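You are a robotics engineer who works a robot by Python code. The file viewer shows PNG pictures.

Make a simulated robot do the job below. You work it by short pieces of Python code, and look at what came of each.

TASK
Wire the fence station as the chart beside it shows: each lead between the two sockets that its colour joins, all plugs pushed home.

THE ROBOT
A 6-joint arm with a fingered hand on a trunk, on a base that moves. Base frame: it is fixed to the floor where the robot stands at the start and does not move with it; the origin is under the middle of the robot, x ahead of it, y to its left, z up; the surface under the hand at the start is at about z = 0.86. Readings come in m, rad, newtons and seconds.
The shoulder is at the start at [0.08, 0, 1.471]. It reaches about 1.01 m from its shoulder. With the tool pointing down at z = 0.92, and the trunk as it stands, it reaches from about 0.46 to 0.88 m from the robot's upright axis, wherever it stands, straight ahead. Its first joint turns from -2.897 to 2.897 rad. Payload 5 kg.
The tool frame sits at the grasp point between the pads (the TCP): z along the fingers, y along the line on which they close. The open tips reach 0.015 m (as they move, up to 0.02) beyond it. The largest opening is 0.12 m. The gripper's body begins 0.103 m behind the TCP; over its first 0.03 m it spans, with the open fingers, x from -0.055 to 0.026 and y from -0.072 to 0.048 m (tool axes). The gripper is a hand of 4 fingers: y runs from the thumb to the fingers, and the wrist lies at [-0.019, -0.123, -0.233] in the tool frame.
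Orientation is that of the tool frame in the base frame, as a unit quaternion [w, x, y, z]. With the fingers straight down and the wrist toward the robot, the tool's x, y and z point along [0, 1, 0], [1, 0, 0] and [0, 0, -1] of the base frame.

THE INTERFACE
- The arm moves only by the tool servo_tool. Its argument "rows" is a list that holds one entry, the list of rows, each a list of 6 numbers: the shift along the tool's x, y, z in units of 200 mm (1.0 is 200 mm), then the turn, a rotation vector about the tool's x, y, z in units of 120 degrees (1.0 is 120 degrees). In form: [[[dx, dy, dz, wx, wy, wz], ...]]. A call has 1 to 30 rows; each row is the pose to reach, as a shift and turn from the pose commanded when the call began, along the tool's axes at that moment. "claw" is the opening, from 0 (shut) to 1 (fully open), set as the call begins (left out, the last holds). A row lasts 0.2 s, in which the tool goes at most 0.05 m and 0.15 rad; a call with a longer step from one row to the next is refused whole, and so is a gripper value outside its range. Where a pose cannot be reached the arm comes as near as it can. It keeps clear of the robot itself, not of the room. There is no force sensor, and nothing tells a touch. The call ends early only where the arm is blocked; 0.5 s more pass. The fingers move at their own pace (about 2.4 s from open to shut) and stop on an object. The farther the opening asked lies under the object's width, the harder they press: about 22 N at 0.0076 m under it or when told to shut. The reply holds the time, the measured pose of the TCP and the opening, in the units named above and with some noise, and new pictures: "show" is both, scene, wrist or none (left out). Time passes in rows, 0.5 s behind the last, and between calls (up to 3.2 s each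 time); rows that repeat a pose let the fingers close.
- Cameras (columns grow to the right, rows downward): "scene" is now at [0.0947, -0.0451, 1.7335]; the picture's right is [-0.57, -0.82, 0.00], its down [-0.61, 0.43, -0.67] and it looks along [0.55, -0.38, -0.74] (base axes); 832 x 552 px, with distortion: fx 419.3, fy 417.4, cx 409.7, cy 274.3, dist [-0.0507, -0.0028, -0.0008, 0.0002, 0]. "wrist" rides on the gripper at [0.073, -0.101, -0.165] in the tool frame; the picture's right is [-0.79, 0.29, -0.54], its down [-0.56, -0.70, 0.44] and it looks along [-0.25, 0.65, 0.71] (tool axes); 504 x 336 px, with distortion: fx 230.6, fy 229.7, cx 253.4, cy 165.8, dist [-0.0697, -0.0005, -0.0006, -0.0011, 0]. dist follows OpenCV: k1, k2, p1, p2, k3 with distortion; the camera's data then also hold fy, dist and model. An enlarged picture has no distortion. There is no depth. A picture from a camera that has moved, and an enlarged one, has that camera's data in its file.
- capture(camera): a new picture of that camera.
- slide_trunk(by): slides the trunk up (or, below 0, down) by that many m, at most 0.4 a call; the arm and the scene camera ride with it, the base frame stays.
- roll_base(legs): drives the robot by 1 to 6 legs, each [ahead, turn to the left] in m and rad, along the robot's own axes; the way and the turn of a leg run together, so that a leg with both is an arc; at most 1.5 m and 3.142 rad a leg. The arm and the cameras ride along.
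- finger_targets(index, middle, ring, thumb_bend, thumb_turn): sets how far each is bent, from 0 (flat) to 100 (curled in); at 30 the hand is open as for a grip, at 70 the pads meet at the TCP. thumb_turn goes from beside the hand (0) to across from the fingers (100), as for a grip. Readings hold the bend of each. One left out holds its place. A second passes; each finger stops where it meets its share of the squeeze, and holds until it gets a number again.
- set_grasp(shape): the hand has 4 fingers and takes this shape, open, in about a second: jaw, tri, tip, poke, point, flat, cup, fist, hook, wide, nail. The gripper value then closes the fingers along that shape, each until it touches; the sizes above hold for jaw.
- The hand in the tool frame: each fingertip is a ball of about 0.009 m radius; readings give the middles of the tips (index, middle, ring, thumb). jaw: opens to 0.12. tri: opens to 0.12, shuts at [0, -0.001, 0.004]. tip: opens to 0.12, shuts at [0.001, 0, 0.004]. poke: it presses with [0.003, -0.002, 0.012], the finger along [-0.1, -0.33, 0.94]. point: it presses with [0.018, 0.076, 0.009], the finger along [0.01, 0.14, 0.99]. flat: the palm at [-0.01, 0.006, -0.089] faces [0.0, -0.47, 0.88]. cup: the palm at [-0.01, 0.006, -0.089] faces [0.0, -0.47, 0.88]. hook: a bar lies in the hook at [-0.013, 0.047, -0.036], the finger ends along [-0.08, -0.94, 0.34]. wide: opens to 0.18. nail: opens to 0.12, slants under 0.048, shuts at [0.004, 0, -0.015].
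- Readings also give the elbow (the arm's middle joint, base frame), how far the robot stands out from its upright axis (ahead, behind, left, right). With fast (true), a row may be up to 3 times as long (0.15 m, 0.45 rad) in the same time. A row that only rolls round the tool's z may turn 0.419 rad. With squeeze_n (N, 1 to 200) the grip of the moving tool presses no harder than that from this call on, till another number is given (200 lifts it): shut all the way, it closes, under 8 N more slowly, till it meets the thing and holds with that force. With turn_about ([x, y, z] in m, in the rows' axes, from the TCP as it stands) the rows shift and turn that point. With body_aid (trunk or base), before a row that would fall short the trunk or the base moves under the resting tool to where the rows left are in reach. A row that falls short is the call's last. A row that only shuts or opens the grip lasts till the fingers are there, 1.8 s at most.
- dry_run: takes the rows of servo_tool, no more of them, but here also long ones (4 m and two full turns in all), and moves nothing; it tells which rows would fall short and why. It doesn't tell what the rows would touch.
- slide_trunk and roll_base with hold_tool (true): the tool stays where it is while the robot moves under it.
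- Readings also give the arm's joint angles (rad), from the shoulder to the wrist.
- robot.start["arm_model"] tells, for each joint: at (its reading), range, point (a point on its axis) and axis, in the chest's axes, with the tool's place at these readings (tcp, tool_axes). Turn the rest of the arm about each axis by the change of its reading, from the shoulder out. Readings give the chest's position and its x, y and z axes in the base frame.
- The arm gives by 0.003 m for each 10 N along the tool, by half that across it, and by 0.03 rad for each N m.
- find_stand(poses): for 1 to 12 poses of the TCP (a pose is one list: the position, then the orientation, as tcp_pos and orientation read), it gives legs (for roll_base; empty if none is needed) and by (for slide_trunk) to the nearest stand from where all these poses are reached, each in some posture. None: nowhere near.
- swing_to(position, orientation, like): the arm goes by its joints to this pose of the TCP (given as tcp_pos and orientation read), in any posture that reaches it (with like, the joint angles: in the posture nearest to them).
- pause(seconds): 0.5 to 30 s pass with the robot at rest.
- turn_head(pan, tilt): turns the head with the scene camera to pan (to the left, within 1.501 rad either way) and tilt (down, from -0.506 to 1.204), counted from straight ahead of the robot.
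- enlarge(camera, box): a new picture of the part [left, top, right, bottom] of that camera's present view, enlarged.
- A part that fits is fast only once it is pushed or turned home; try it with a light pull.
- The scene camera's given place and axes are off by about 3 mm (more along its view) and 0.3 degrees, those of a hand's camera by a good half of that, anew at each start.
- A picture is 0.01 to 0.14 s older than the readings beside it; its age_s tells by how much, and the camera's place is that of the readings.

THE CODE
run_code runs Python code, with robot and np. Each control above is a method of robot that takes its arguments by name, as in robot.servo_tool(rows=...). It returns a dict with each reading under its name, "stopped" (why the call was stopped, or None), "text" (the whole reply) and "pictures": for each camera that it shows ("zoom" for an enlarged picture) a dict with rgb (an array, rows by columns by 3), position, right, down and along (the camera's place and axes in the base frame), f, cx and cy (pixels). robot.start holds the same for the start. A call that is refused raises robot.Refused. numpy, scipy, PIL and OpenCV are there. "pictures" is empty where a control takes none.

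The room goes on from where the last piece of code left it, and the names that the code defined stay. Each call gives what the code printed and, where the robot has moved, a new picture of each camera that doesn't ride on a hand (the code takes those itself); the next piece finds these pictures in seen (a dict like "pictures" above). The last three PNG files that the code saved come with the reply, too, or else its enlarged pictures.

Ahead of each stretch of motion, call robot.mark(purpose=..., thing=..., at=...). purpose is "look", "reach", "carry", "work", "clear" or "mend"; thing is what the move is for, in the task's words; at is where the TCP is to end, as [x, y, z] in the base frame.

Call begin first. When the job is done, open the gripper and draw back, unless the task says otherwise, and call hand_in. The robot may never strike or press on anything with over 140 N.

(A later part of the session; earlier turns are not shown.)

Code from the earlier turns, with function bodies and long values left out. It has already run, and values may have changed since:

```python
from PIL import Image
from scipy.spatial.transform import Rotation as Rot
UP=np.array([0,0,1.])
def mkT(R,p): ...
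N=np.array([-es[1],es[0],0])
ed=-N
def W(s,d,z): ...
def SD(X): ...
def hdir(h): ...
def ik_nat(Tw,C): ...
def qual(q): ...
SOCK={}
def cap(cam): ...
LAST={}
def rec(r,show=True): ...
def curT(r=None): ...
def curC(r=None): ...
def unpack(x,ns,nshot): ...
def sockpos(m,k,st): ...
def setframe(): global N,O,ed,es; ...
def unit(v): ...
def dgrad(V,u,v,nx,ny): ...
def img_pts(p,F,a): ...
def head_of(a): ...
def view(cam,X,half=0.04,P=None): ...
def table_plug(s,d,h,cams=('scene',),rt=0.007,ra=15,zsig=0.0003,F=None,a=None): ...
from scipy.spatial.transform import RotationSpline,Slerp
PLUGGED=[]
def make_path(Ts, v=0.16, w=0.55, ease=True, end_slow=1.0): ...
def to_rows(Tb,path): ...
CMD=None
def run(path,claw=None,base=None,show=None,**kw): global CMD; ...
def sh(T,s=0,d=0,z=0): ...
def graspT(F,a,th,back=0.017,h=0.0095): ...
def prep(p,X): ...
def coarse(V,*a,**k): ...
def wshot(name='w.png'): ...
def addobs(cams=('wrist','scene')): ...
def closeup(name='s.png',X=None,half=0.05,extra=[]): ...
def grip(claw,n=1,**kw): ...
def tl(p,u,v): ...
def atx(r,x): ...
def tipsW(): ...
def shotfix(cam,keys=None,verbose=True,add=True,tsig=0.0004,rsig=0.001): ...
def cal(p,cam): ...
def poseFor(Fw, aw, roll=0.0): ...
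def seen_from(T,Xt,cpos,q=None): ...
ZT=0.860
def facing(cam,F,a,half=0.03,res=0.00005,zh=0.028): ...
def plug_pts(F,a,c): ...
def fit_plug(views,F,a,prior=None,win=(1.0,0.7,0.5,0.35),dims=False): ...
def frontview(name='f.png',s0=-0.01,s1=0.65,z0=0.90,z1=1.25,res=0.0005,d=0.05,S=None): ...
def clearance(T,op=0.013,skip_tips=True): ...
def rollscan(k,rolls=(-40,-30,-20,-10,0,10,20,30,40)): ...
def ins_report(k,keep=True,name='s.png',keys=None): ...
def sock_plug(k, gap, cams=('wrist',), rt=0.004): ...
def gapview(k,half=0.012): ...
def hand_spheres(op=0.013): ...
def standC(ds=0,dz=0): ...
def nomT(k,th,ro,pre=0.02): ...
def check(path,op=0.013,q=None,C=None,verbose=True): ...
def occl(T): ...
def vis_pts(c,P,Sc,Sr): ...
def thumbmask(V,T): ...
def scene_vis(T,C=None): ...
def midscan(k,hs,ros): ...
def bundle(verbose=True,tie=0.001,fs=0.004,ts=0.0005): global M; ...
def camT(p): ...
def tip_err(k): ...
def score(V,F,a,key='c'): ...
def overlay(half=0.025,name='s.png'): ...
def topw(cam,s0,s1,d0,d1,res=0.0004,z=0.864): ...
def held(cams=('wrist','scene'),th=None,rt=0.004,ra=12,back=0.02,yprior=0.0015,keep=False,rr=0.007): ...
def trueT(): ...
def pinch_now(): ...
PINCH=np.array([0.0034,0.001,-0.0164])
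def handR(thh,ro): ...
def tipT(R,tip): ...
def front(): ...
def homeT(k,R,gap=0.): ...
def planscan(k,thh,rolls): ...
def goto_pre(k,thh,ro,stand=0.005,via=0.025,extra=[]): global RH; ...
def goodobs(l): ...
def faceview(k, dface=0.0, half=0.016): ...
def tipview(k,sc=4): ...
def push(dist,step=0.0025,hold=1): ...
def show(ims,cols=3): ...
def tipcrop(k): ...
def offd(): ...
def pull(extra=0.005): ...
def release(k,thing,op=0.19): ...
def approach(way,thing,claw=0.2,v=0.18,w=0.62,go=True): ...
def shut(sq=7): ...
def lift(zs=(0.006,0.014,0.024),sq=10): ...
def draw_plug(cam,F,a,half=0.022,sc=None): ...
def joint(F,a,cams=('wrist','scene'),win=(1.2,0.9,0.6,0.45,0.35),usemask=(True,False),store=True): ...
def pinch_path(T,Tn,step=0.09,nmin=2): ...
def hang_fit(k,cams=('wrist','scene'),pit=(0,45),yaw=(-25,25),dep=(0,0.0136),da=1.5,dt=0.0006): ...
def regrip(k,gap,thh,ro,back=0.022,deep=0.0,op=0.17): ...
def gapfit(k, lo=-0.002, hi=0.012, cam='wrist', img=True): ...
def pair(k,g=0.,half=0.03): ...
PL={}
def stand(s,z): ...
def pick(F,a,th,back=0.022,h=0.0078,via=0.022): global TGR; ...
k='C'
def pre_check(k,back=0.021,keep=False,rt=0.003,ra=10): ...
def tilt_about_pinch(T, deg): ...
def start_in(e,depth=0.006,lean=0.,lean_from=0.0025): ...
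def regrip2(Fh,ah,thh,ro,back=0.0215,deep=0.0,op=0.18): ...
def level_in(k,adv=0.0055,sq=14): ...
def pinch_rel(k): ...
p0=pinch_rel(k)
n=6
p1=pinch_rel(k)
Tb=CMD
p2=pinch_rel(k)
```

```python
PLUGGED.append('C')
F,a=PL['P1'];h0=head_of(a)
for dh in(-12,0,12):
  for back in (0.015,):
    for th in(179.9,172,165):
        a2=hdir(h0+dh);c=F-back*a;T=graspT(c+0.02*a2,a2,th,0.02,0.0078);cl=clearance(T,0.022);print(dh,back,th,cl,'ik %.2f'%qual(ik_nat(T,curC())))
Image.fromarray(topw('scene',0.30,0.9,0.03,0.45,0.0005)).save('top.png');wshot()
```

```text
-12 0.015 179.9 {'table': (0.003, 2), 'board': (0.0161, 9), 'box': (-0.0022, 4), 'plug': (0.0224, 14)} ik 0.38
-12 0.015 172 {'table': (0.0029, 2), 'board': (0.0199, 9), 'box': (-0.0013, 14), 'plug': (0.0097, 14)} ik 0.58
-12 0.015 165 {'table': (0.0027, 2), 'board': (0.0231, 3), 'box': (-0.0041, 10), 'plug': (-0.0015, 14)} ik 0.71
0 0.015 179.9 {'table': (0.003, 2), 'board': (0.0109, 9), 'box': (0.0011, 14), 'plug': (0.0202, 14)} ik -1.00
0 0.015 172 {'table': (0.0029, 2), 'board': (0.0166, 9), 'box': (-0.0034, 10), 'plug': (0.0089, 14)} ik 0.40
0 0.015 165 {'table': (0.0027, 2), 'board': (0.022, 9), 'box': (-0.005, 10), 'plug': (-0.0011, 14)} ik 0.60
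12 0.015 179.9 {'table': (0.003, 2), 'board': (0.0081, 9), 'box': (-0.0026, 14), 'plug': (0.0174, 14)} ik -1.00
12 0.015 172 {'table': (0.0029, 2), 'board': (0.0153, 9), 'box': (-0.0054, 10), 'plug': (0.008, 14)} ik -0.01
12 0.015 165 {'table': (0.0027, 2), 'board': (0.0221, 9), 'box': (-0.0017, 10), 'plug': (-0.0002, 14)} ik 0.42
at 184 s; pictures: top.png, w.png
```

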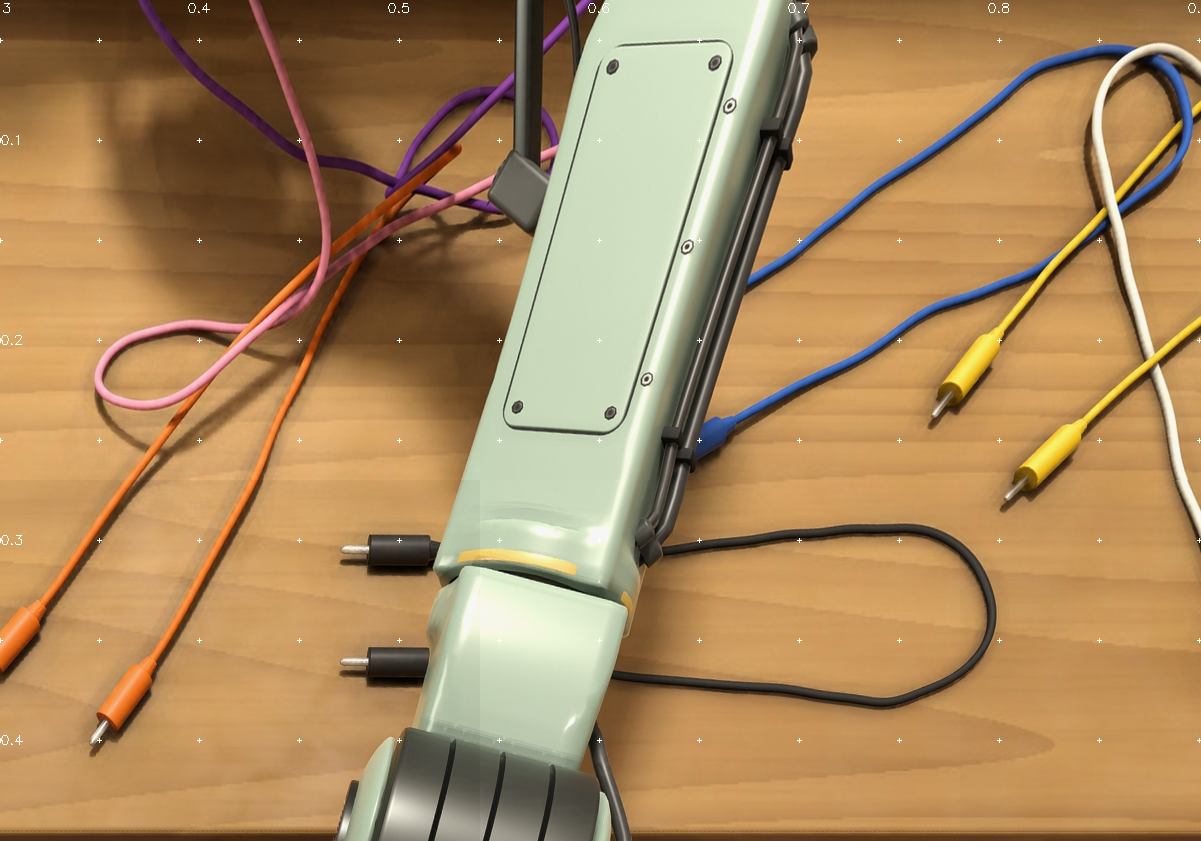

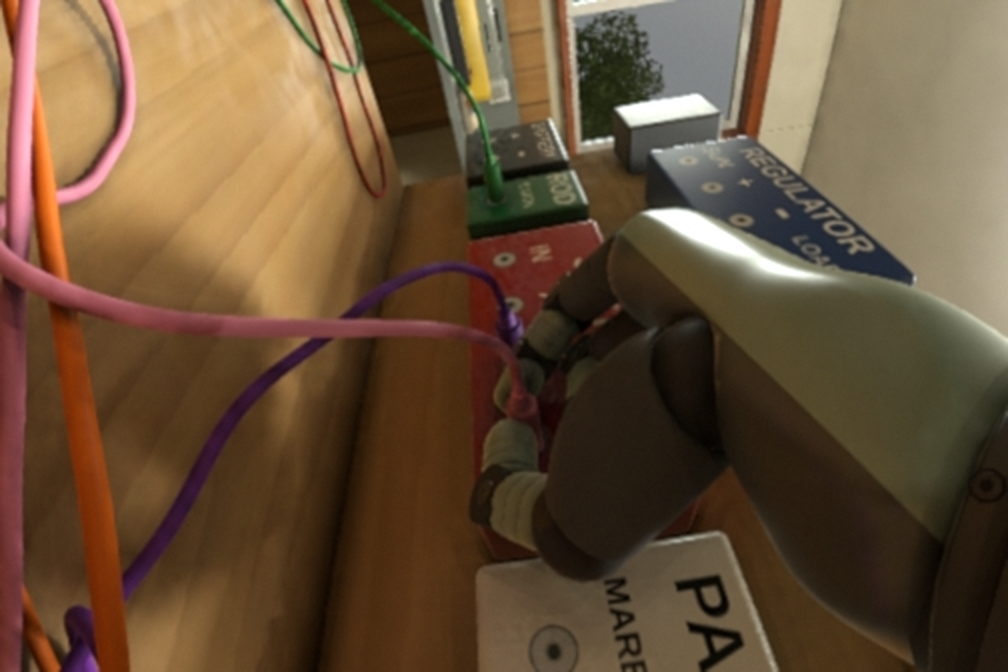

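```python
def release(k,thing,op=0.19,back=0.0025):
    robot.mark(purpose='clear',thing=thing,at=(curT()[:3,3]-0.03*curT()[:3,2]+0.015*ed).tolist())
    r=run([sh(CMD,d=-back)]*3,base=CMD,claw=op)
    if LAST['opening']<0.019: grip(op)
    PLUGGED.append(k) if k not in PLUGGED else None
    T0_=trueT();w=unit(T0_[:3,2]-N*(T0_[:3,2]@N));T1_=T0_.copy();T1_[:3,3]+=-0.022*w+0.016*ed
    return T0_,T1_
def between(Ta,Tb,f,X):
    return mkT(Slerp([0,1],Rot.from_matrix([Ta[:3,:3],Tb[:3,:3]]))(f).as_matrix(),X)
F,a=PL['P1'];a2=hdir(head_of(a)-8);Tg=graspT(F-0.013*a+0.02*a2,a2,174,0.02,0.0078)
Th=sh(Tg,s=0.02,d=0.055,z=0.04)
T0_,T1_=release('C','pink lead plug in C')
T2_=between(T1_,Th,0.12,sh(T1_,s=0.03,d=0.05,z=0.015)[:3,3]);T3_=between(T1_,Th,0.7,W(0.61,0.18,0.965))
path=make_path([T0_,T1_,T2_,T3_,Th],v=0.2,w=0.6);ok,q=check(path,0.024)
if ok:
    robot.mark(purpose='reach',thing='second pink lead plug',at=Tg[:3,3].tolist())
    r=run(path,base=T0_,claw=0.19)
    shotfix('scene',add=False)
    closeup('s.png',F,0.07);Image.fromarray(topw('scene',0.30,0.9,0.03,0.45,0.0005)).save('top.png')
```

```text
t 185.0 stop None tcp [0.4021 0.0604 0.9619] open 0.0268 q [-1.319, 0.752, 0.0, 1.141, 1.152, -1.321, -1.915]
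  off cmd (s,d,z mm) [-3.3  2.2  0.9] rot mrad [-9.1 -0.4  0.8] tips [0.0054, 0.0218, -0.0152] [0.0031, -0.0247, -0.0156] bend [72.0, 97.0, 99.0, 48.0, 100.0]
rows 14 ik err 0.0000 margin 0.36 elbow 1.14 step 0.18 forearm 0.089 q [-1.11  0.82  1.14  0.45 -1.48 -0.9 ] {'table': (0.0429, 2, 13), 'board': (0.0557, 7, 0), 'box': (0.0097, 7, 0), 'plug': (0.0057, 0, 0)}
t 188.3 stop None tcp [0.6615 0.1357 0.8936] open 0.0237 q [-1.112, 0.831, 0.0, 1.133, 0.449, -1.485, -0.902]
  off cmd (s,d,z mm) [-1.6 -0.1  1.8] rot mrad [ 3.5 -1.8 -3. ] tips [0.0035, 0.0212, -0.015] [0.0032, -0.0206, -0.0162] bend [72.0, 93.0, 95.0, 48.0, 100.0]
 fix scene ['OUT', 'SUN', 'R+', 'R-', 'LOAD', 'B+', 'B-', 'IN', 'A', '12V', 'EARTH', 'FENCE', 'MARES', 'PONY'] [-0.19  0.08 -0.05 -0.02  0.02 -0.16] rms 0.06
at 188 s; pictures: scene, s.png, top.png
```

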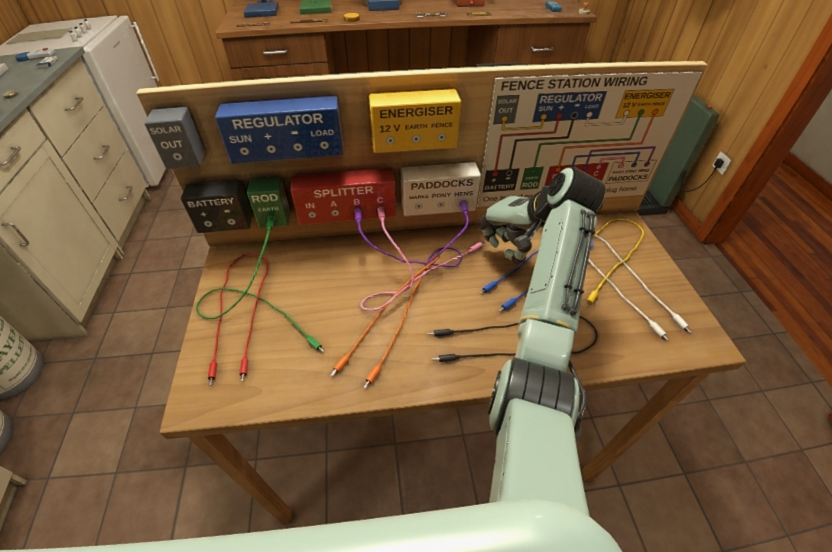

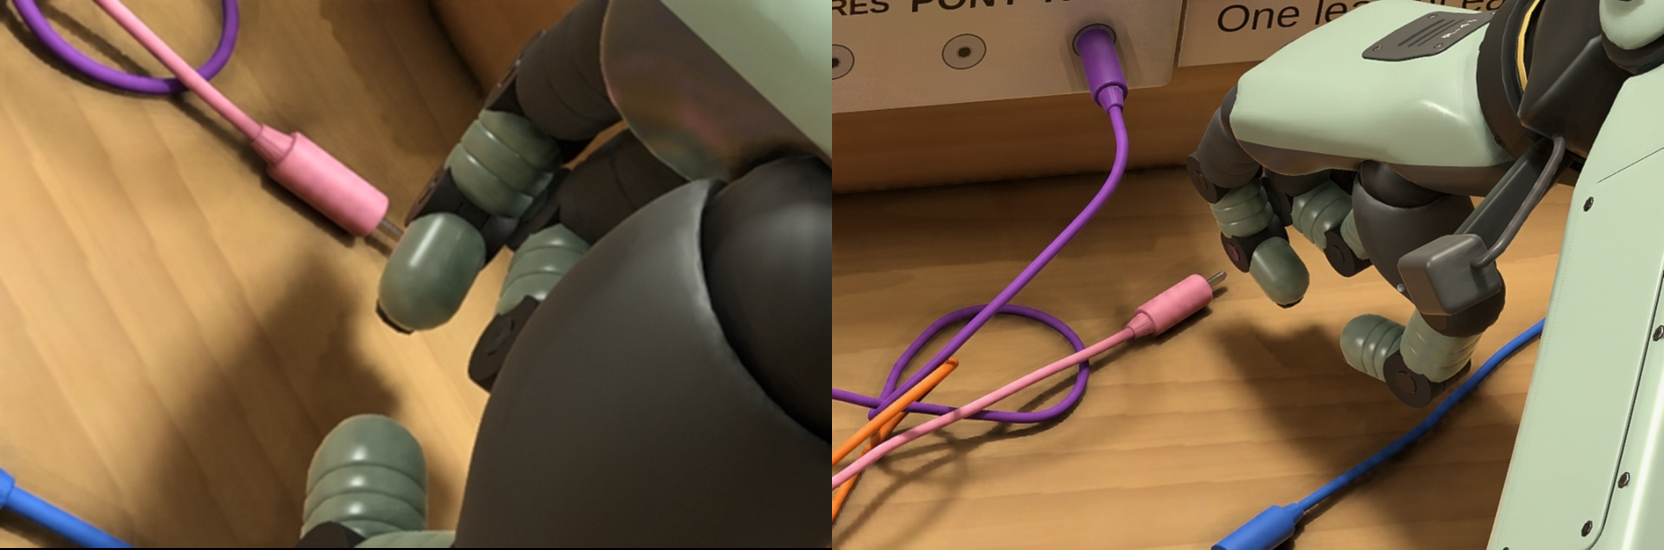

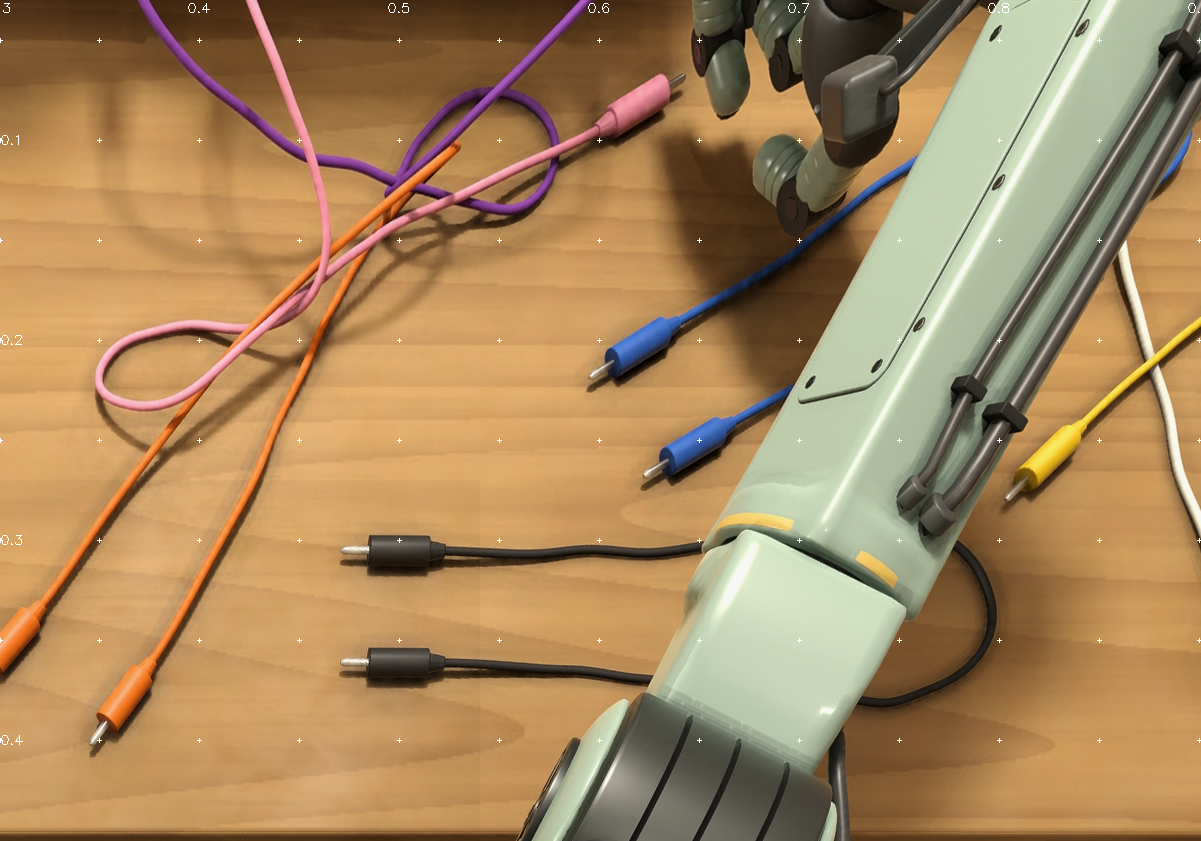

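```python
F,a,ims=table_plug(.62,.085,-56,cams=('wrist','scene'));PL['P1']=(F,a);h0=head_of(a)
CORD=[W(.584,.095,.968),W(.582,.11,.96),W(.574,.12,.945),W(.555,.125,.922),W(.53,.13,.90)]
def cordclear(T,pts,op=0.022):
    H=hand_spheres(op);P=H[:,:3]@T[:3,:3].T+T[:3,3];return min((np.linalg.norm(P-c,axis=1)-H[:,3]).min() for c in pts)-0.002
for dh in(15,25,35):
  for back in (0.012,0.02):
    for th in(146,140,134):
        a2=hdir(h0+dh);c=F-back*a;T=graspT(c+0.02*a2,a2,th,0.02,0.0078);cl=clearance(T,0.022);print(dh,back,th,{x:cl[x] for x in('box','plug','table')},'cord %.3f'%cordclear(T,CORD),'ik %.2f'%qual(ik_nat(T,curC())))
```

```text
plug mid [0.6168 0.0861 0.8672] head -58.8 pitch 0.6 score 19.1 ['22:0.18 11:-0.00 3:0.05 5:0.04 4:0.08 0:0.00', '15:0.08 15:0.14 5:0.18 6:0.05 4:0.04 2:-0.08']
15 0.012 146 {'box': (-0.0034, 9), 'plug': (-0.0159, 14), 'table': (0.0018, 2)} cord -0.033 ik 0.86
15 0.012 140 {'box': (0.0028, 9), 'plug': (-0.0085, 14), 'table': (0.0014, 2)} cord -0.032 ik 0.94
15 0.012 134 {'box': (0.0089, 9), 'plug': (-0.0012, 9), 'table': (0.001, 2)} cord -0.034 ik 1.01
15 0.02 146 {'box': (0.0007, 9), 'plug': (-0.0127, 14), 'table': (0.0018, 2)} cord -0.036 ik 0.85
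15 0.02 140 {'box': (0.007, 9), 'plug': (-0.0041, 14), 'table': (0.0014, 2)} cord -0.031 ik 0.93
15 0.02 134 {'box': (0.0131, 9), 'plug': (-0.0004, 9), 'table': (0.001, 2)} cord -0.031 ik 1.02
25 0.012 146 {'box': (0.0009, 9), 'plug': (-0.0102, 14), 'table': (0.0018, 2)} cord -0.027 ik 0.80
25 0.012 140 {'box': (0.008, 9), 'plug': (-0.0028, 14), 'table': (0.0014, 2)} cord -0.025 ik 0.87
25 0.012 134 {'box': (0.0151, 9), 'plug': (-0.0012, 9), 'table': (0.001, 2)} cord -0.025 ik 0.95
25 0.02 146 {'box': (0.005, 9), 'plug': (-0.0079, 14), 'table': (0.0018, 2)} cord -0.029 ik 0.79
25 0.02 140 {'box': (0.0122, 9), 'plug': (-0.0025, 9), 'table': (0.0014, 2)} cord -0.026 ik 0.86
25 0.02 134 {'box': (0.0192, 9), 'plug': (-0.0001, 9), 'table': (0.001, 2)} cord -0.025 ik 0.94
35 0.012 146 {'box': (0.0057, 9), 'plug': (-0.0048, 14), 'table': (0.0018, 2)} cord -0.020 ik 0.67
35 0.012 140 {'box': (0.0136, 9), 'plug': (-0.0024, 9), 'table': (0.0014, 2)} cord -0.017 ik 0.77
35 0.012 134 {'box': (0.0213, 9), 'plug': (-0.0008, 9), 'table': (0.001, 2)} cord -0.015 ik 0.85
35 0.02 146 {'box': (0.0098, 9), 'plug': (-0.0033, 14), 'table': (0.0018, 2)} cord -0.023 ik 0.72
35 0.02 140 {'box': (0.0177, 9), 'plug': (-0.0024, 9), 'table': (0.0014, 2)} cord -0.018 ik 0.78
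35 0.02 134 {'box': (0.0255, 9), 'plug': (0.0013, 9), 'table': (0.001, 2)} cord -0.017 ik 0.85
at 188 s; pictures: 1776_zoom.png, 1778_zoom.png
```

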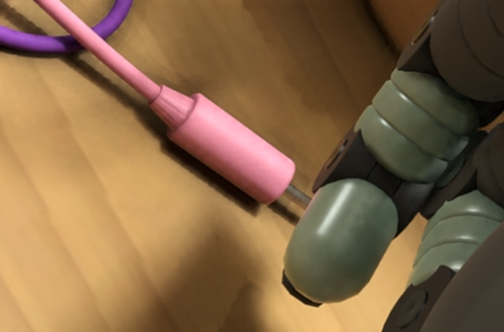

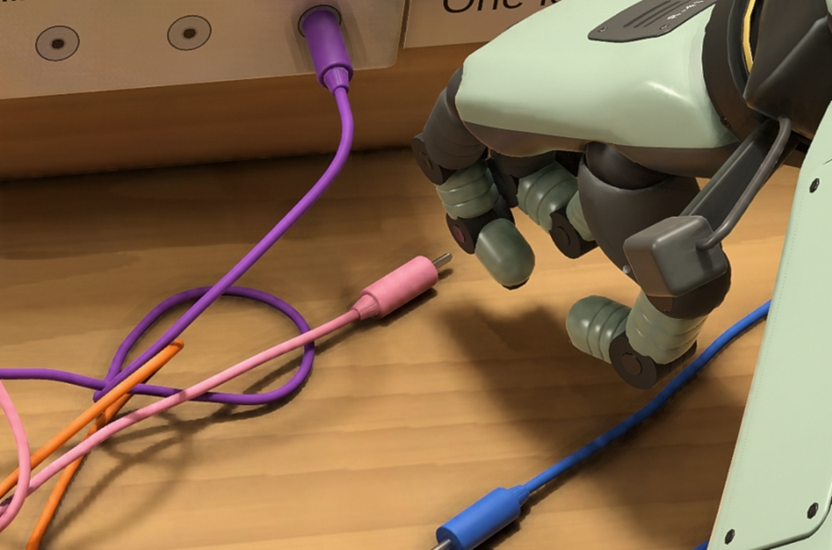

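```python
SH0=SD(curC()[:3,:3]@[0.08,0,0]+curC()[:3,3])
for dh in(-25,-15):
  for back in (0.009,0.013):
    for th in(15,22,30):
        a2=-hdir(h0+dh);c=F-back*a;T=graspT(c+0.02*a2,a2,th,0.02,0.0078);T2=sh(T,z=0.003);cl=clearance(T2,0.022);print(dh,back,th,{x:cl[x] for x in('board','box','plug')},'cord %.3f'%cordclear(T,CORD),'ik',*['%.2f'%qual(ik_nat(T,stand(s,1.28))) for s in(.42,.46,.5,.54,.58)])
```

```text
-25 0.009 15 {'board': (0.0136, 3), 'box': (-0.002, 4), 'plug': (0.0305, 4)} cord 0.041 ik 0.40 0.54 0.65 0.72 0.72
-25 0.009 22 {'board': (0.0132, 3), 'box': (0.006, 4), 'plug': (0.0382, 4)} cord 0.053 ik 0.17 0.40 0.54 0.64 0.71
-25 0.009 30 {'board': (0.0128, 3), 'box': (0.0156, 4), 'plug': (0.0476, 4)} cord 0.065 ik -1.00 0.14 0.38 0.51 0.61
-25 0.013 15 {'board': (0.0157, 3), 'box': (-0.0046, 4), 'plug': (0.0278, 4)} cord 0.038 ik 0.43 0.57 0.67 0.71 0.71
-25 0.013 22 {'board': (0.0153, 3), 'box': (0.0029, 4), 'plug': (0.0354, 4)} cord 0.049 ik 0.23 0.43 0.56 0.66 0.72
-25 0.013 30 {'board': (0.0149, 3), 'box': (0.0124, 4), 'plug': (0.0446, 4)} cord 0.062 ik -1.00 0.21 0.41 0.54 0.63
-15 0.009 15 {'board': (0.0149, 3), 'box': (-0.0063, 4), 'plug': (0.0259, 4)} cord 0.042 ik -1.00 0.31 0.46 0.57 0.64
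-15 0.009 22 {'board': (0.0133, 9), 'box': (0.0006, 4), 'plug': (0.0332, 4)} cord 0.053 ik -1.00 -1.00 0.26 0.42 0.52
-15 0.009 30 {'board': (0.0116, 9), 'box': (0.0097, 4), 'plug': (0.0423, 4)} cord 0.064 ik -1.00 -1.00 -1.00 0.14 0.33
-15 0.013 15 {'board': (0.017, 3), 'box': (-0.0075, 4), 'plug': (0.0233, 4)} cord 0.038 ik 0.07 0.35 0.49 0.59 0.66
-15 0.013 22 {'board': (0.0153, 9), 'box': (-0.0021, 4), 'plug': (0.0304, 4)} cord 0.049 ik -1.00 -0.07 0.30 0.45 0.55
-15 0.013 30 {'board': (0.0137, 9), 'box': (0.0067, 4), 'plug': (0.0393, 4)} cord 0.061 ik -1.00 -1.00 -1.00 0.20 0.37
at 188 s; pictures: none, as the robot has not moved
```

```python
a2=-hdir(h0-24);c=F-0.0125*a;Tg=graspT(c+0.02*a2,a2,22,0.02,0.0078)
T=trueT();way=[T,sh(Tg,s=0.022,d=0.004,z=0.021),sh(Tg,s=0.005,z=0.009),Tg]
path=make_path(way,v=0.08,w=0.5,end_slow=1.3);ok,q=check(path,0.027)
if ok:
    r=run(path,base=T,claw=0.225);print(tipsW())
    closeup('s.png',F-0.015*a,0.045)
```

```text
rows 12 ik err 0.0001 margin 0.45 elbow 0.48 step 0.13 forearm 0.125 q [-1.11  1.05  0.49  0.67 -1.2  -0.6 ] {'table': (0.0028, 2, 11), 'board': (0.0136, 3, 9), 'box': (0.004, 4, 10), 'plug': (0.033, 4, 0)}
t 191.0 stop None tcp [0.6157 0.0842 0.8542] open 0.0276 q [-1.117, 1.061, 0.0, 0.469, 0.674, -1.189, -0.604]
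  off cmd (s,d,z mm) [-0.4 -2.   2.9] rot mrad [-3.2 -6.5 -3.7] tips [0.0035, 0.0234, -0.0156] [0.003, -0.0239, -0.0171] bend [71.0, 93.0, 95.0, 48.0, 100.0]
[array([0.6152, 0.0607, 0.0101]), array([0.6223, 0.1075, 0.0111])]
at 191 s; pictures: scene, s.png
```

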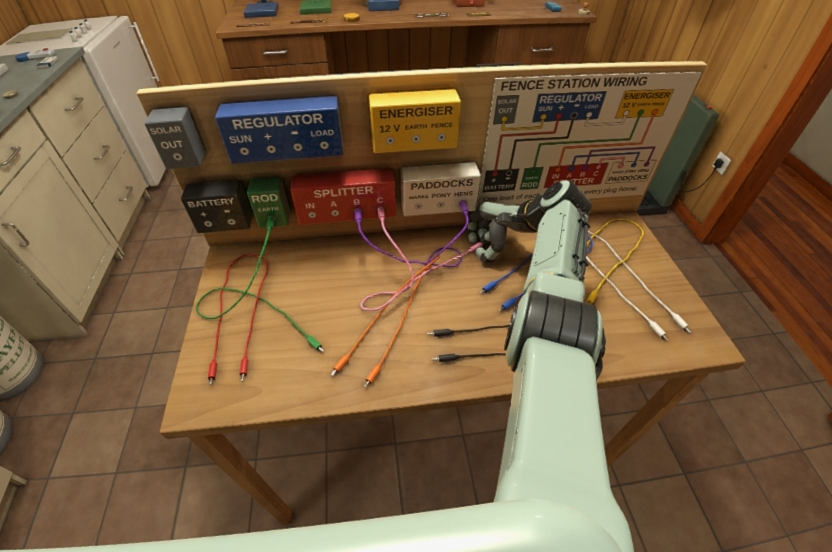

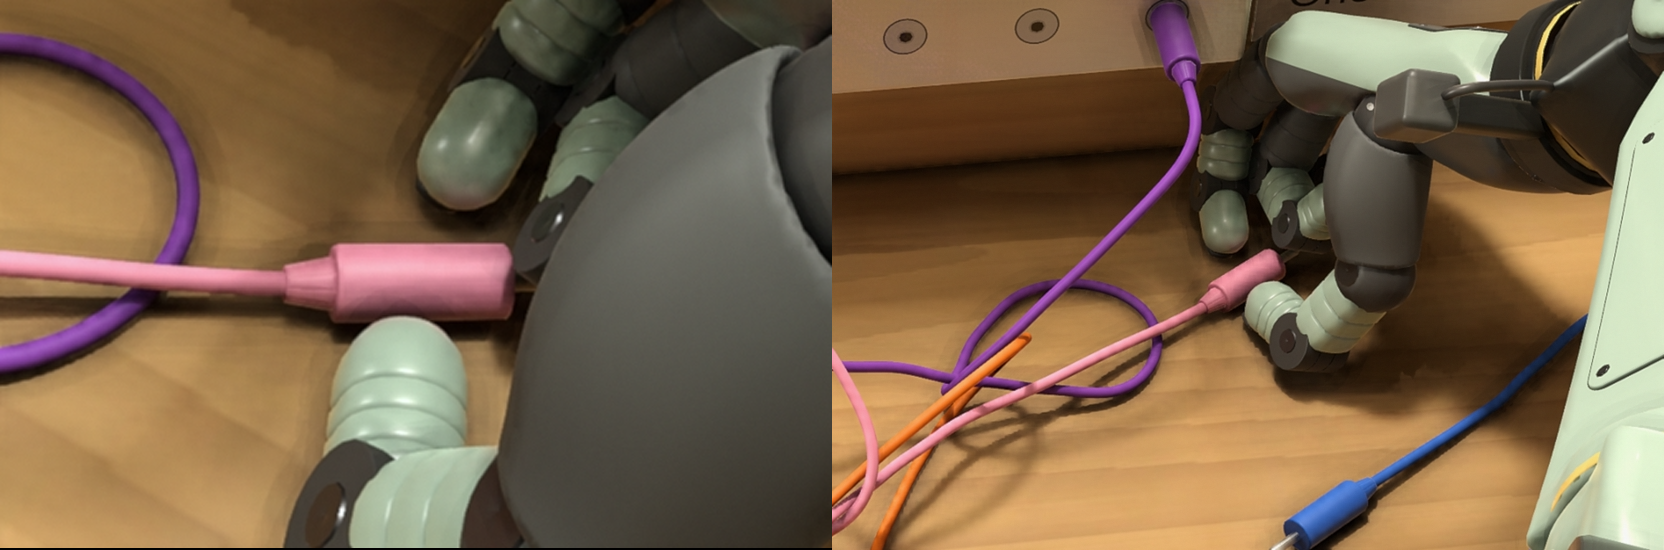

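```python
shut(7);print(pinch_now())
Tb=CMD;c0=SD(Tb[:3,:3]@PINCH+Tb[:3,3])
def atp(T,s,d,z,yaw=0.):
    R=Rot.from_rotvec(UP*np.radians(yaw)).as_matrix()@T[:3,:3];return mkT(R,W(s,d,z)-R@PINCH)
way=[Tb,sh(Tb,z=0.006,d=0.004),atp(Tb,.620,.125,ZT+.024),atp(Tb,.606,.185,ZT+.032,-2),atp(Tb,.568,.238,ZT+.026,-4),atp(Tb,.556,.250,ZT+.0125,-5)]
path=make_path(way,v=0.11,w=0.5,end_slow=1.2);ok,q=check(path,0.008);print('cord',min(cordclear(T,CORD,0.008) for T in path))
if ok and pinch_now()[2]>0.0255:
    robot.mark(purpose='carry',thing='second pink lead plug, out from under the box',at=way[-1][:3,3].tolist())
    r=run(path,base=CMD,claw=0,squeeze_n=10)
closeup('s.png',None,0.06)
```

```text
t 192.1 stop None tcp [0.6152 0.0843 0.8544] open 0.0086 q [-1.117, 1.061, 0.0, 0.469, 0.674, -1.189, -0.604]
  tips [0.0045, 0.0105, -0.014] [0.0034, -0.0183, -0.0172] bend [74.0, 93.0, 95.0, 48.0, 100.0]
(array([ 0.0039, -0.0009, -0.0156]), array([0.0379, 0.9932, 0.1104]), np.float64(0.028998103386256142))
rows 12 ik err 0.0001 margin 0.37 elbow 0.53 step 0.18 forearm 0.080 q [-1.09  0.44  1.65  0.59 -1.62 -0.21] {'table': (0.0068, 2, 0), 'board': (0.0213, 3, 0), 'box': (0.0025, 4, 0), 'plug': (0.0303, 4, 2)}
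cord 0.030147419987840193
t 195.0 stop None tcp [0.5513 0.2515 0.8552] open 0.0042 q [-1.094, 0.443, 0.0, 1.651, 0.597, -1.614, -0.22]
  off cmd (s,d,z mm) [-1.8  0.4 -0.8] rot mrad [ 0.4  0.5 -7.9] tips [0.0055, 0.0108, -0.0135] [0.0039, -0.0164, -0.0163] bend [75.0, 100.0, 100.0, 48.0, 100.0]
at 195 s; pictures: scene, s.png
```

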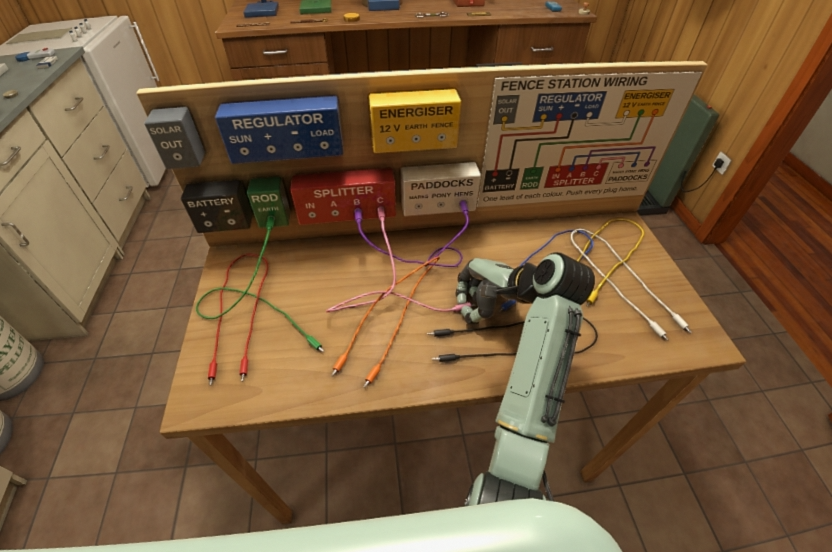

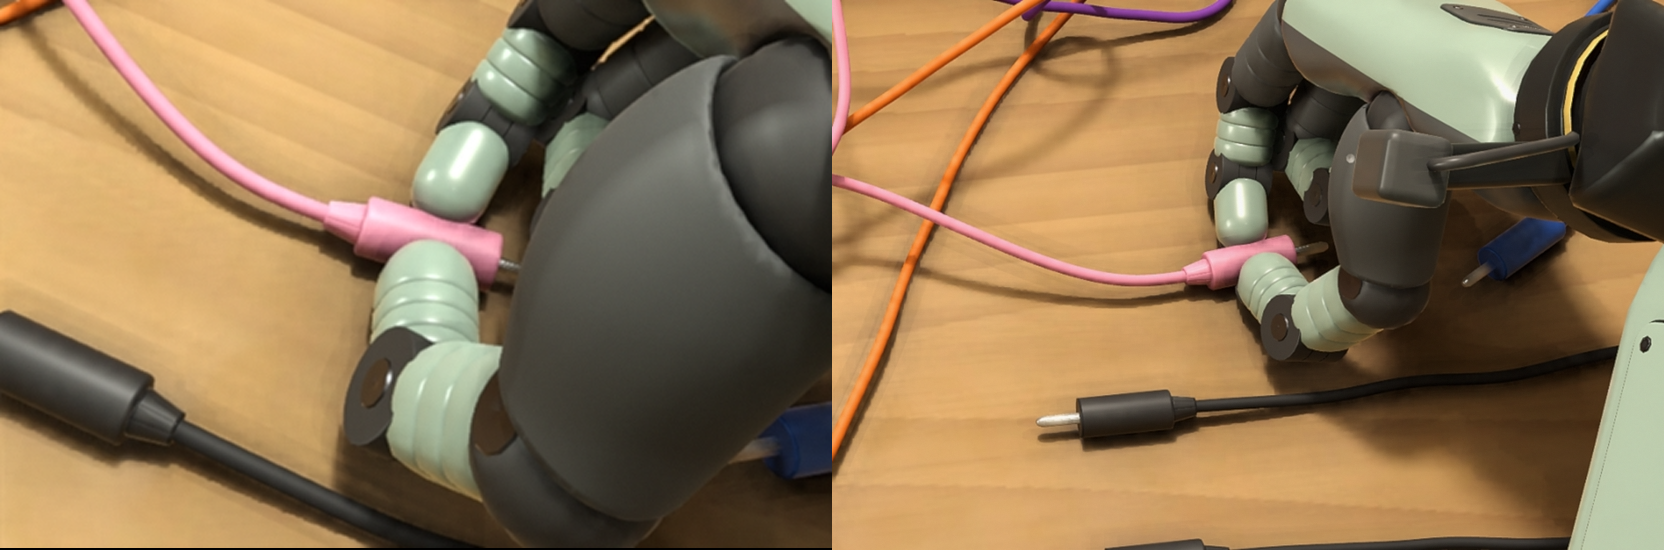

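```python
robot.mark(purpose='clear',thing='second pink lead plug',at=sh(CMD,z=0.03)[:3,3].tolist())
r=run([CMD,CMD,sh(CMD,z=0.004)],base=CMD,claw=0.185)
F,a=PL['B2'];Tg=graspT(F,a,24,0.022,0.0078);Th=sh(Tg,z=0.034)
T=trueT();way=[T,sh(T,z=0.024,s=0.004),between(T,Th,0.6,W(.61,.25,Th[2,3]+0.008)),Th]
ok=approach(way,'blue lead plug',claw=0.185)
shotfix('scene',add=False,verbose=False)
F,a,ims=table_plug(0,0,0,cams=('wrist',),rt=0.004,ra=6,F=F,a=a);PL['B2']=(F,a)
F1,a1,ims1=table_plug(.552,.25,-80,cams=('scene',),rt=0.012,ra=20);PL['P1']=(F1,a1)
closeup('s.png',F-0.015*a,0.06,ims+ims1)
```

```text
t 196.9 stop None tcp [0.5517 0.2492 0.8609] open 0.0231 q [-1.094, 0.447, 0.0, 1.656, 0.597, -1.621, -0.213]
  off cmd (s,d,z mm) [-1.4 -2.   0.9] rot mrad [ 0.4  0.5 -7.9] tips [0.0045, 0.0214, -0.014] [0.0028, -0.0213, -0.0174] bend [72.0, 93.0, 95.0, 48.0, 100.0]
rows 8 ik err 0.0001 margin 0.15 elbow 1.07 step 0.15 forearm 0.084 q [-0.94  0.81  1.07  0.79 -1.85 -0.79] {'table': (0.0181, 2, 0), 'board': (0.168, 9, 7), 'box': (0.1328, 3, 3), 'plug': (0.0969, 3, 3)}
t 198.9 stop None tcp [0.6485 0.255  0.8858] open 0.023 q [-0.941, 0.808, 0.0, 1.063, 0.791, -1.85, -0.791]
  off cmd (s,d,z mm) [-0.1  1.1  0.4] rot mrad [-3.9  0.6  4. ] tips [0.0045, 0.0214, -0.014] [0.0028, -0.0213, -0.0174] bend [72.0, 93.0, 95.0, 48.0, 100.0]
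plug mid [0.6445 0.2533 0.8665] head 122.0 pitch 0.1 score 16.7 ['14:0.10 16:-0.07 3:-0.03 6:-0.04 0:0.00 3:0.20']
plug mid [0.5533 0.2509 0.8664] head -100.7 pitch 0.3 score 8.2 ['4:0.01 6:0.02 2:-0.08 3:-0.06 4:-0.14 0:0.00']
at 199 s; pictures: scene, s.png
```

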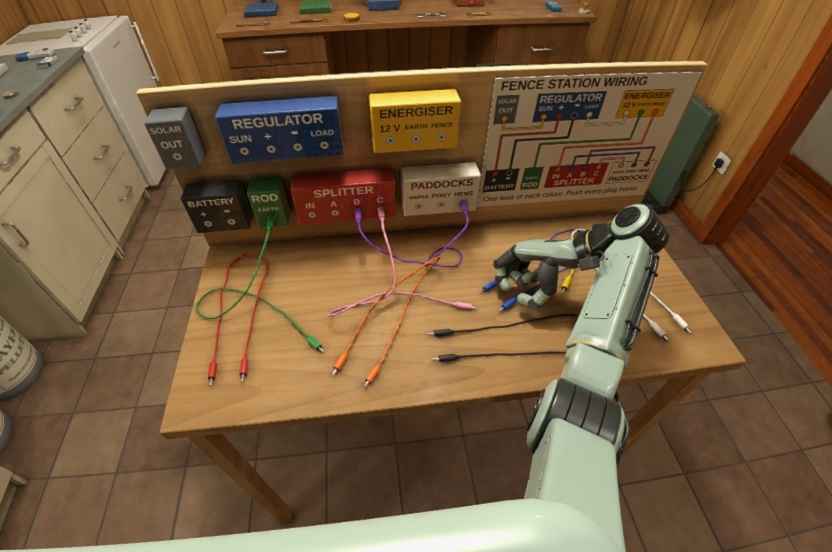

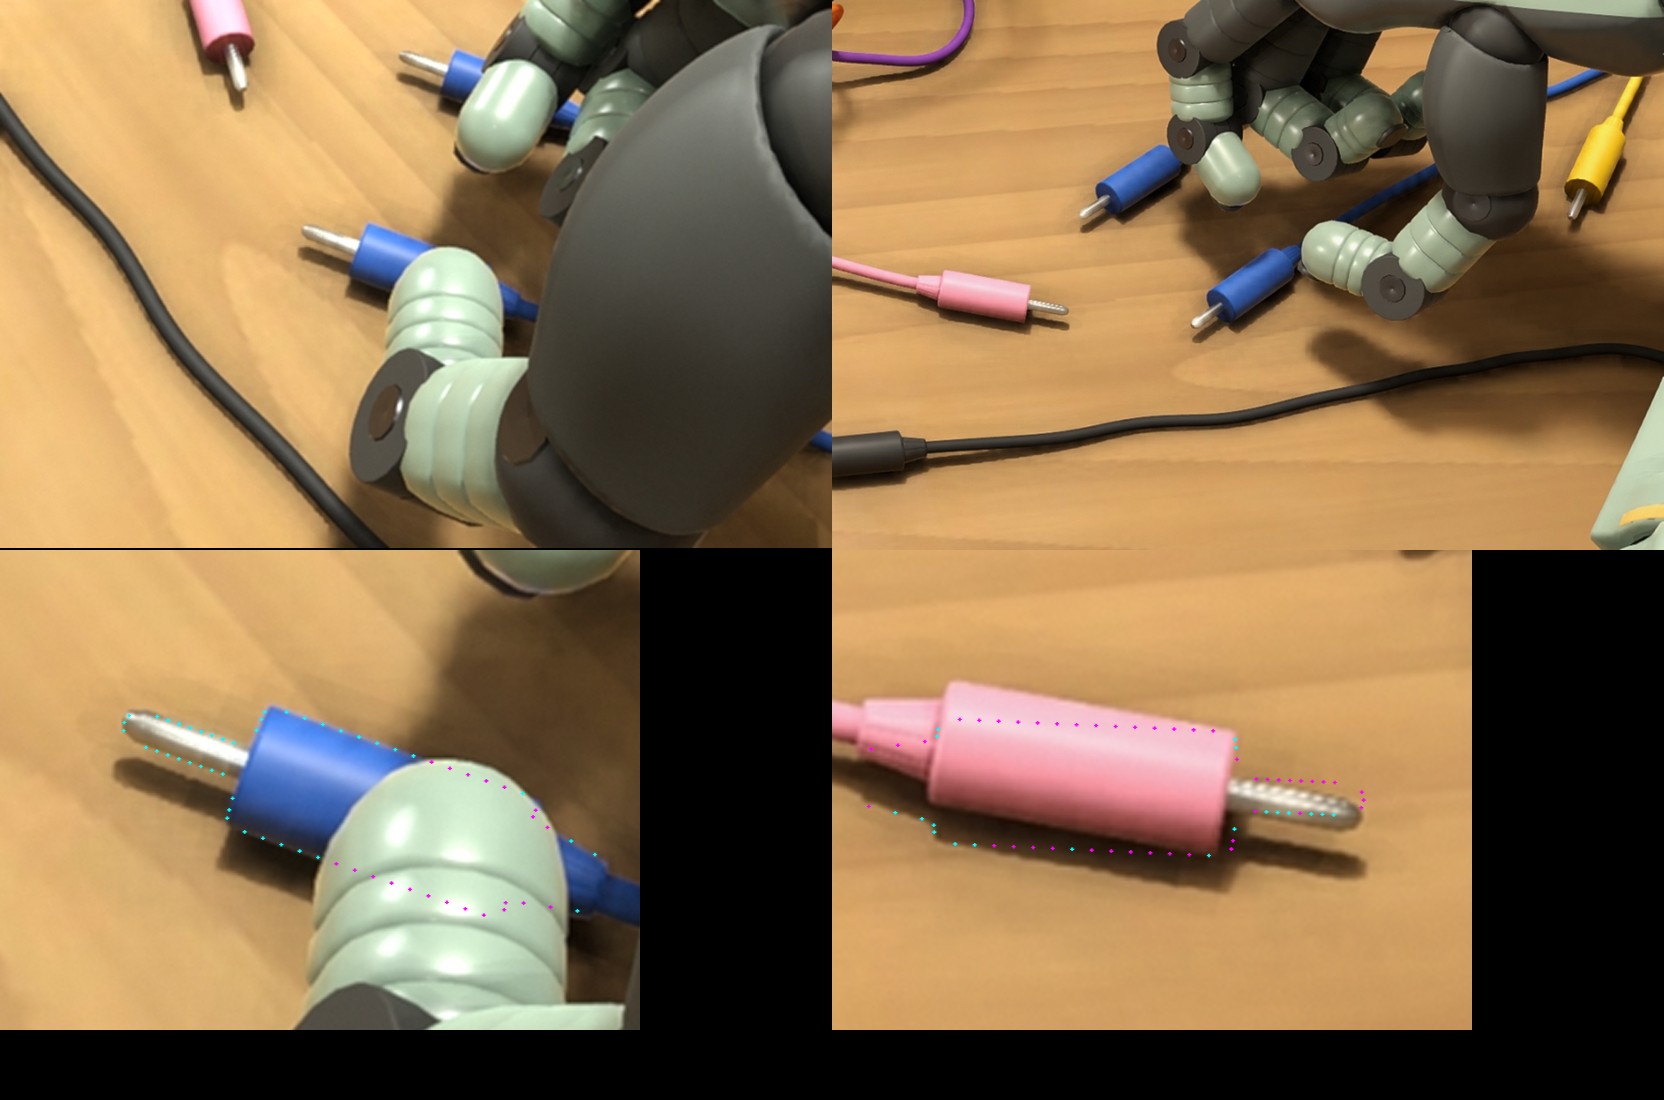

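```python
k='PONY'
def take(F,a,th,k,thing,back=0.022,ro=0):
    if not pick(F,a,th,back=back): return False
    T=trueT();print(' pinch height %.1f'%((SD(T[:3,:3]@PINCH+T[:3,3])[2]-ZT)*1e3))
    shut(7);w=pinch_now()[2];print(' tips apart %.1f'%(w*1e3))
    if not 0.0255<w<0.0305: closeup('s.png',F-0.015*a,0.045);return False
    robot.mark(purpose='carry',thing=thing,at=nomT(k,th,ro)[:3,3].tolist())
    lift((0.006,0.014,0.024));return True
def look_held(th,back=0.022):
    shotfix('scene',add=False,verbose=False)
    F,a,ims=held(('wrist',),th=th,back=back)
    im1,V1,A1=draw_plug('wrist',F,a);im2,V2,A2=draw_plug('scene',F,a);show([im1,im2],2);return F,a
if take(F,a,26,k,'blue lead plug to PONY',ro=-20):
    F,a=look_held(25)
```

```text
rows 4 ik err 0.0001 margin 0.16 elbow 0.92 step 0.06 forearm 0.110 q [-0.94  0.82  0.92  0.79 -1.8  -0.87] {'table': (0.0027, 2, 3), 'board': (0.1647, 9, 3), 'box': (0.1426, 3, 0), 'plug': (0.1165, 3, 0)}
t 199.9 stop None tcp [0.6456 0.2536 0.8544] open 0.0239 q [-0.946, 0.829, 0.0, 0.918, 0.782, -1.792, -0.869]
  off cmd (s,d,z mm) [-1.9  1.   2.8] rot mrad [-2.2 -5.8  1.7] tips [0.0039, 0.021, -0.0151] [0.0045, -0.0217, -0.0175] bend [72.0, 93.0, 95.0, 48.0, 100.0]
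 tips [array([0.6371, 0.2342, 0.0097]), array([0.66  , 0.2702, 0.0121])]
 pinch height 9.5
t 201.1 stop None tcp [0.6456 0.2535 0.854 ] open 0.0092 q [-0.946, 0.829, 0.0, 0.92, 0.782, -1.792, -0.869]
  tips [0.0051, 0.0114, -0.0148] [0.0042, -0.0164, -0.0167] bend [75.0, 93.0, 95.0, 48.0, 100.0]
 tips apart 27.9
t 202.1 stop None tcp [0.6456 0.2516 0.8739] open 0.0068 q [-0.946, 0.834, 0.0, 0.97, 0.792, -1.833, -0.827]
  off cmd (s,d,z mm) [-1.8 -1.  -1.7] rot mrad [-0.2 -2.2  3.3] tips [0.0049, 0.0098, -0.0152] [0.0026, -0.0162, -0.0174] bend [75.0, 99.0, 100.0, 48.0, 100.0]
 held tip [34.  -2.5  0.3] a [ 0.931 -0.116  0.345] theta 20.3 front 20.6 off axis [-1.6  1.6  4.8] a.y -0.005 tips 26.2 ['18:-0.04 11:-0.01 6:0.21 6:0.03 2:0.09 3:-0.01']
at 202 s; pictures: scene, v030.png
```

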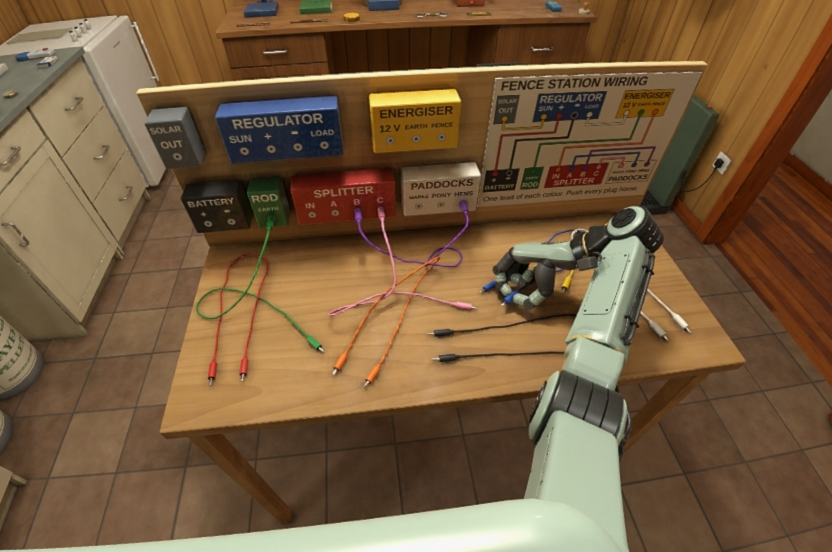

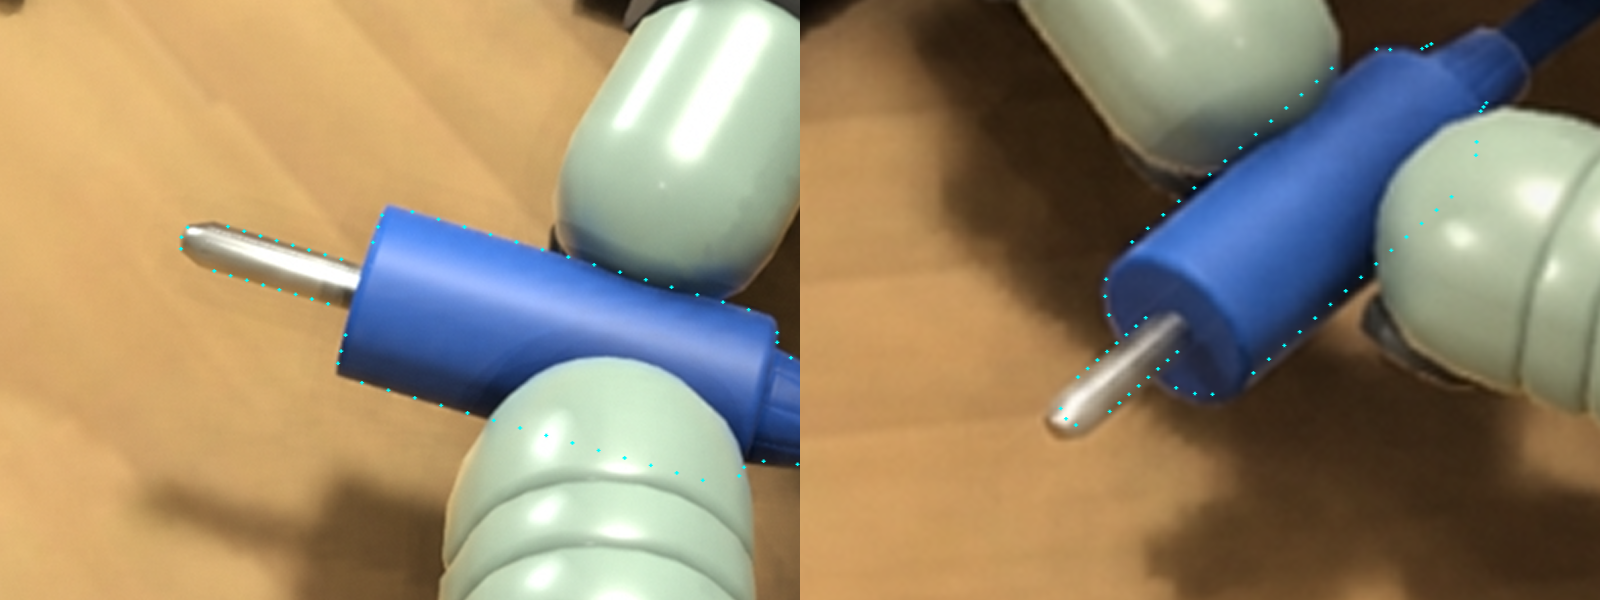

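```python
F,a,ims=joint(F,a,usemask=(True,False))
SCAM=cap('scene')['position'];midscan(k,(60,50,40),(-10,0,15,25));planscan(k,22,(-25,-20,-15))
def carry(way,v=0.13,w=0.55):
    T=trueT();path=make_path([T]+way,v=v,w=w);ok,q=check(path,0.008)
    if ok: run(path,base=T)
    return ok
E1=poseFor(W(0.615,0.225,0.935),hdir(105),0);Tm=poseFor(W(0.545,0.135,0.975),hdir(52),5);print(scene_vis(Tm),clearance(Tm,0.008),cordclear(Tm,CORD,0.008))
```

```text
held tip [34.  -2.2  1.2] a [ 0.912 -0.084  0.401] theta 23.8 front 21.1 off axis [-1.5  0.9  3.5] ['11:-0.05 16:-0.19 4:0.09 6:0.04 1:0.17 2:-0.12', '14:-0.03 5:-0.01 6:-0.11 2:0.23 2:0.01 3:-0.01']
60 ro-10: 0.011 n3 ang11 ik0.65 | ro0: 0.011 n3 ang19 ik0.48 | ro15: 0.008 n4 ang33 ik0.29 | ro25: 0.006 n4 ang42 ik0.20 |
50 ro-10: -0.021 n0 ang18 ik0.64 | ro0: 0.001 n2 ang22 ik0.48 | ro15: 0.001 n2 ang34 ik0.29 | ro25: -0.001 n3 ang42 ik0.20 |
40 ro-10: -0.053 n0 ang24 ik0.61 | ro0: -0.024 n0 ang27 ik0.46 | ro15: -0.005 n0 ang35 ik0.28 | ro25: -0.006 n2 ang43 ik0.20 |
22 -25 cam [0.36  0.06  1.086] {'board': (0.0407, 18), 'box': (0.0128, 18), 'plug': (0.0135, 2)} ik 0.46 0.43
22 -20 cam [0.371 0.06  1.101] {'board': (0.0407, 18), 'box': (0.0146, 18), 'plug': (0.0103, 2)} ik 0.43 0.41
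22 -15 cam [0.383 0.06  1.115] {'board': (0.0407, 18), 'box': (0.0068, 18), 'plug': (0.007, 2)} ik 0.41 0.38
(np.float64(0.005248252377199794), 2, np.float64(24.414773217791826), np.float64(0.3676516720621499)) {'table': (0.1112, 2), 'board': (0.0992, 3), 'box': (0.0532, 3), 'plug': (0.0279, 2)} 0.015176098702964285
at 202 s; pictures: 1850_zoom.png, 1852_zoom.png
```

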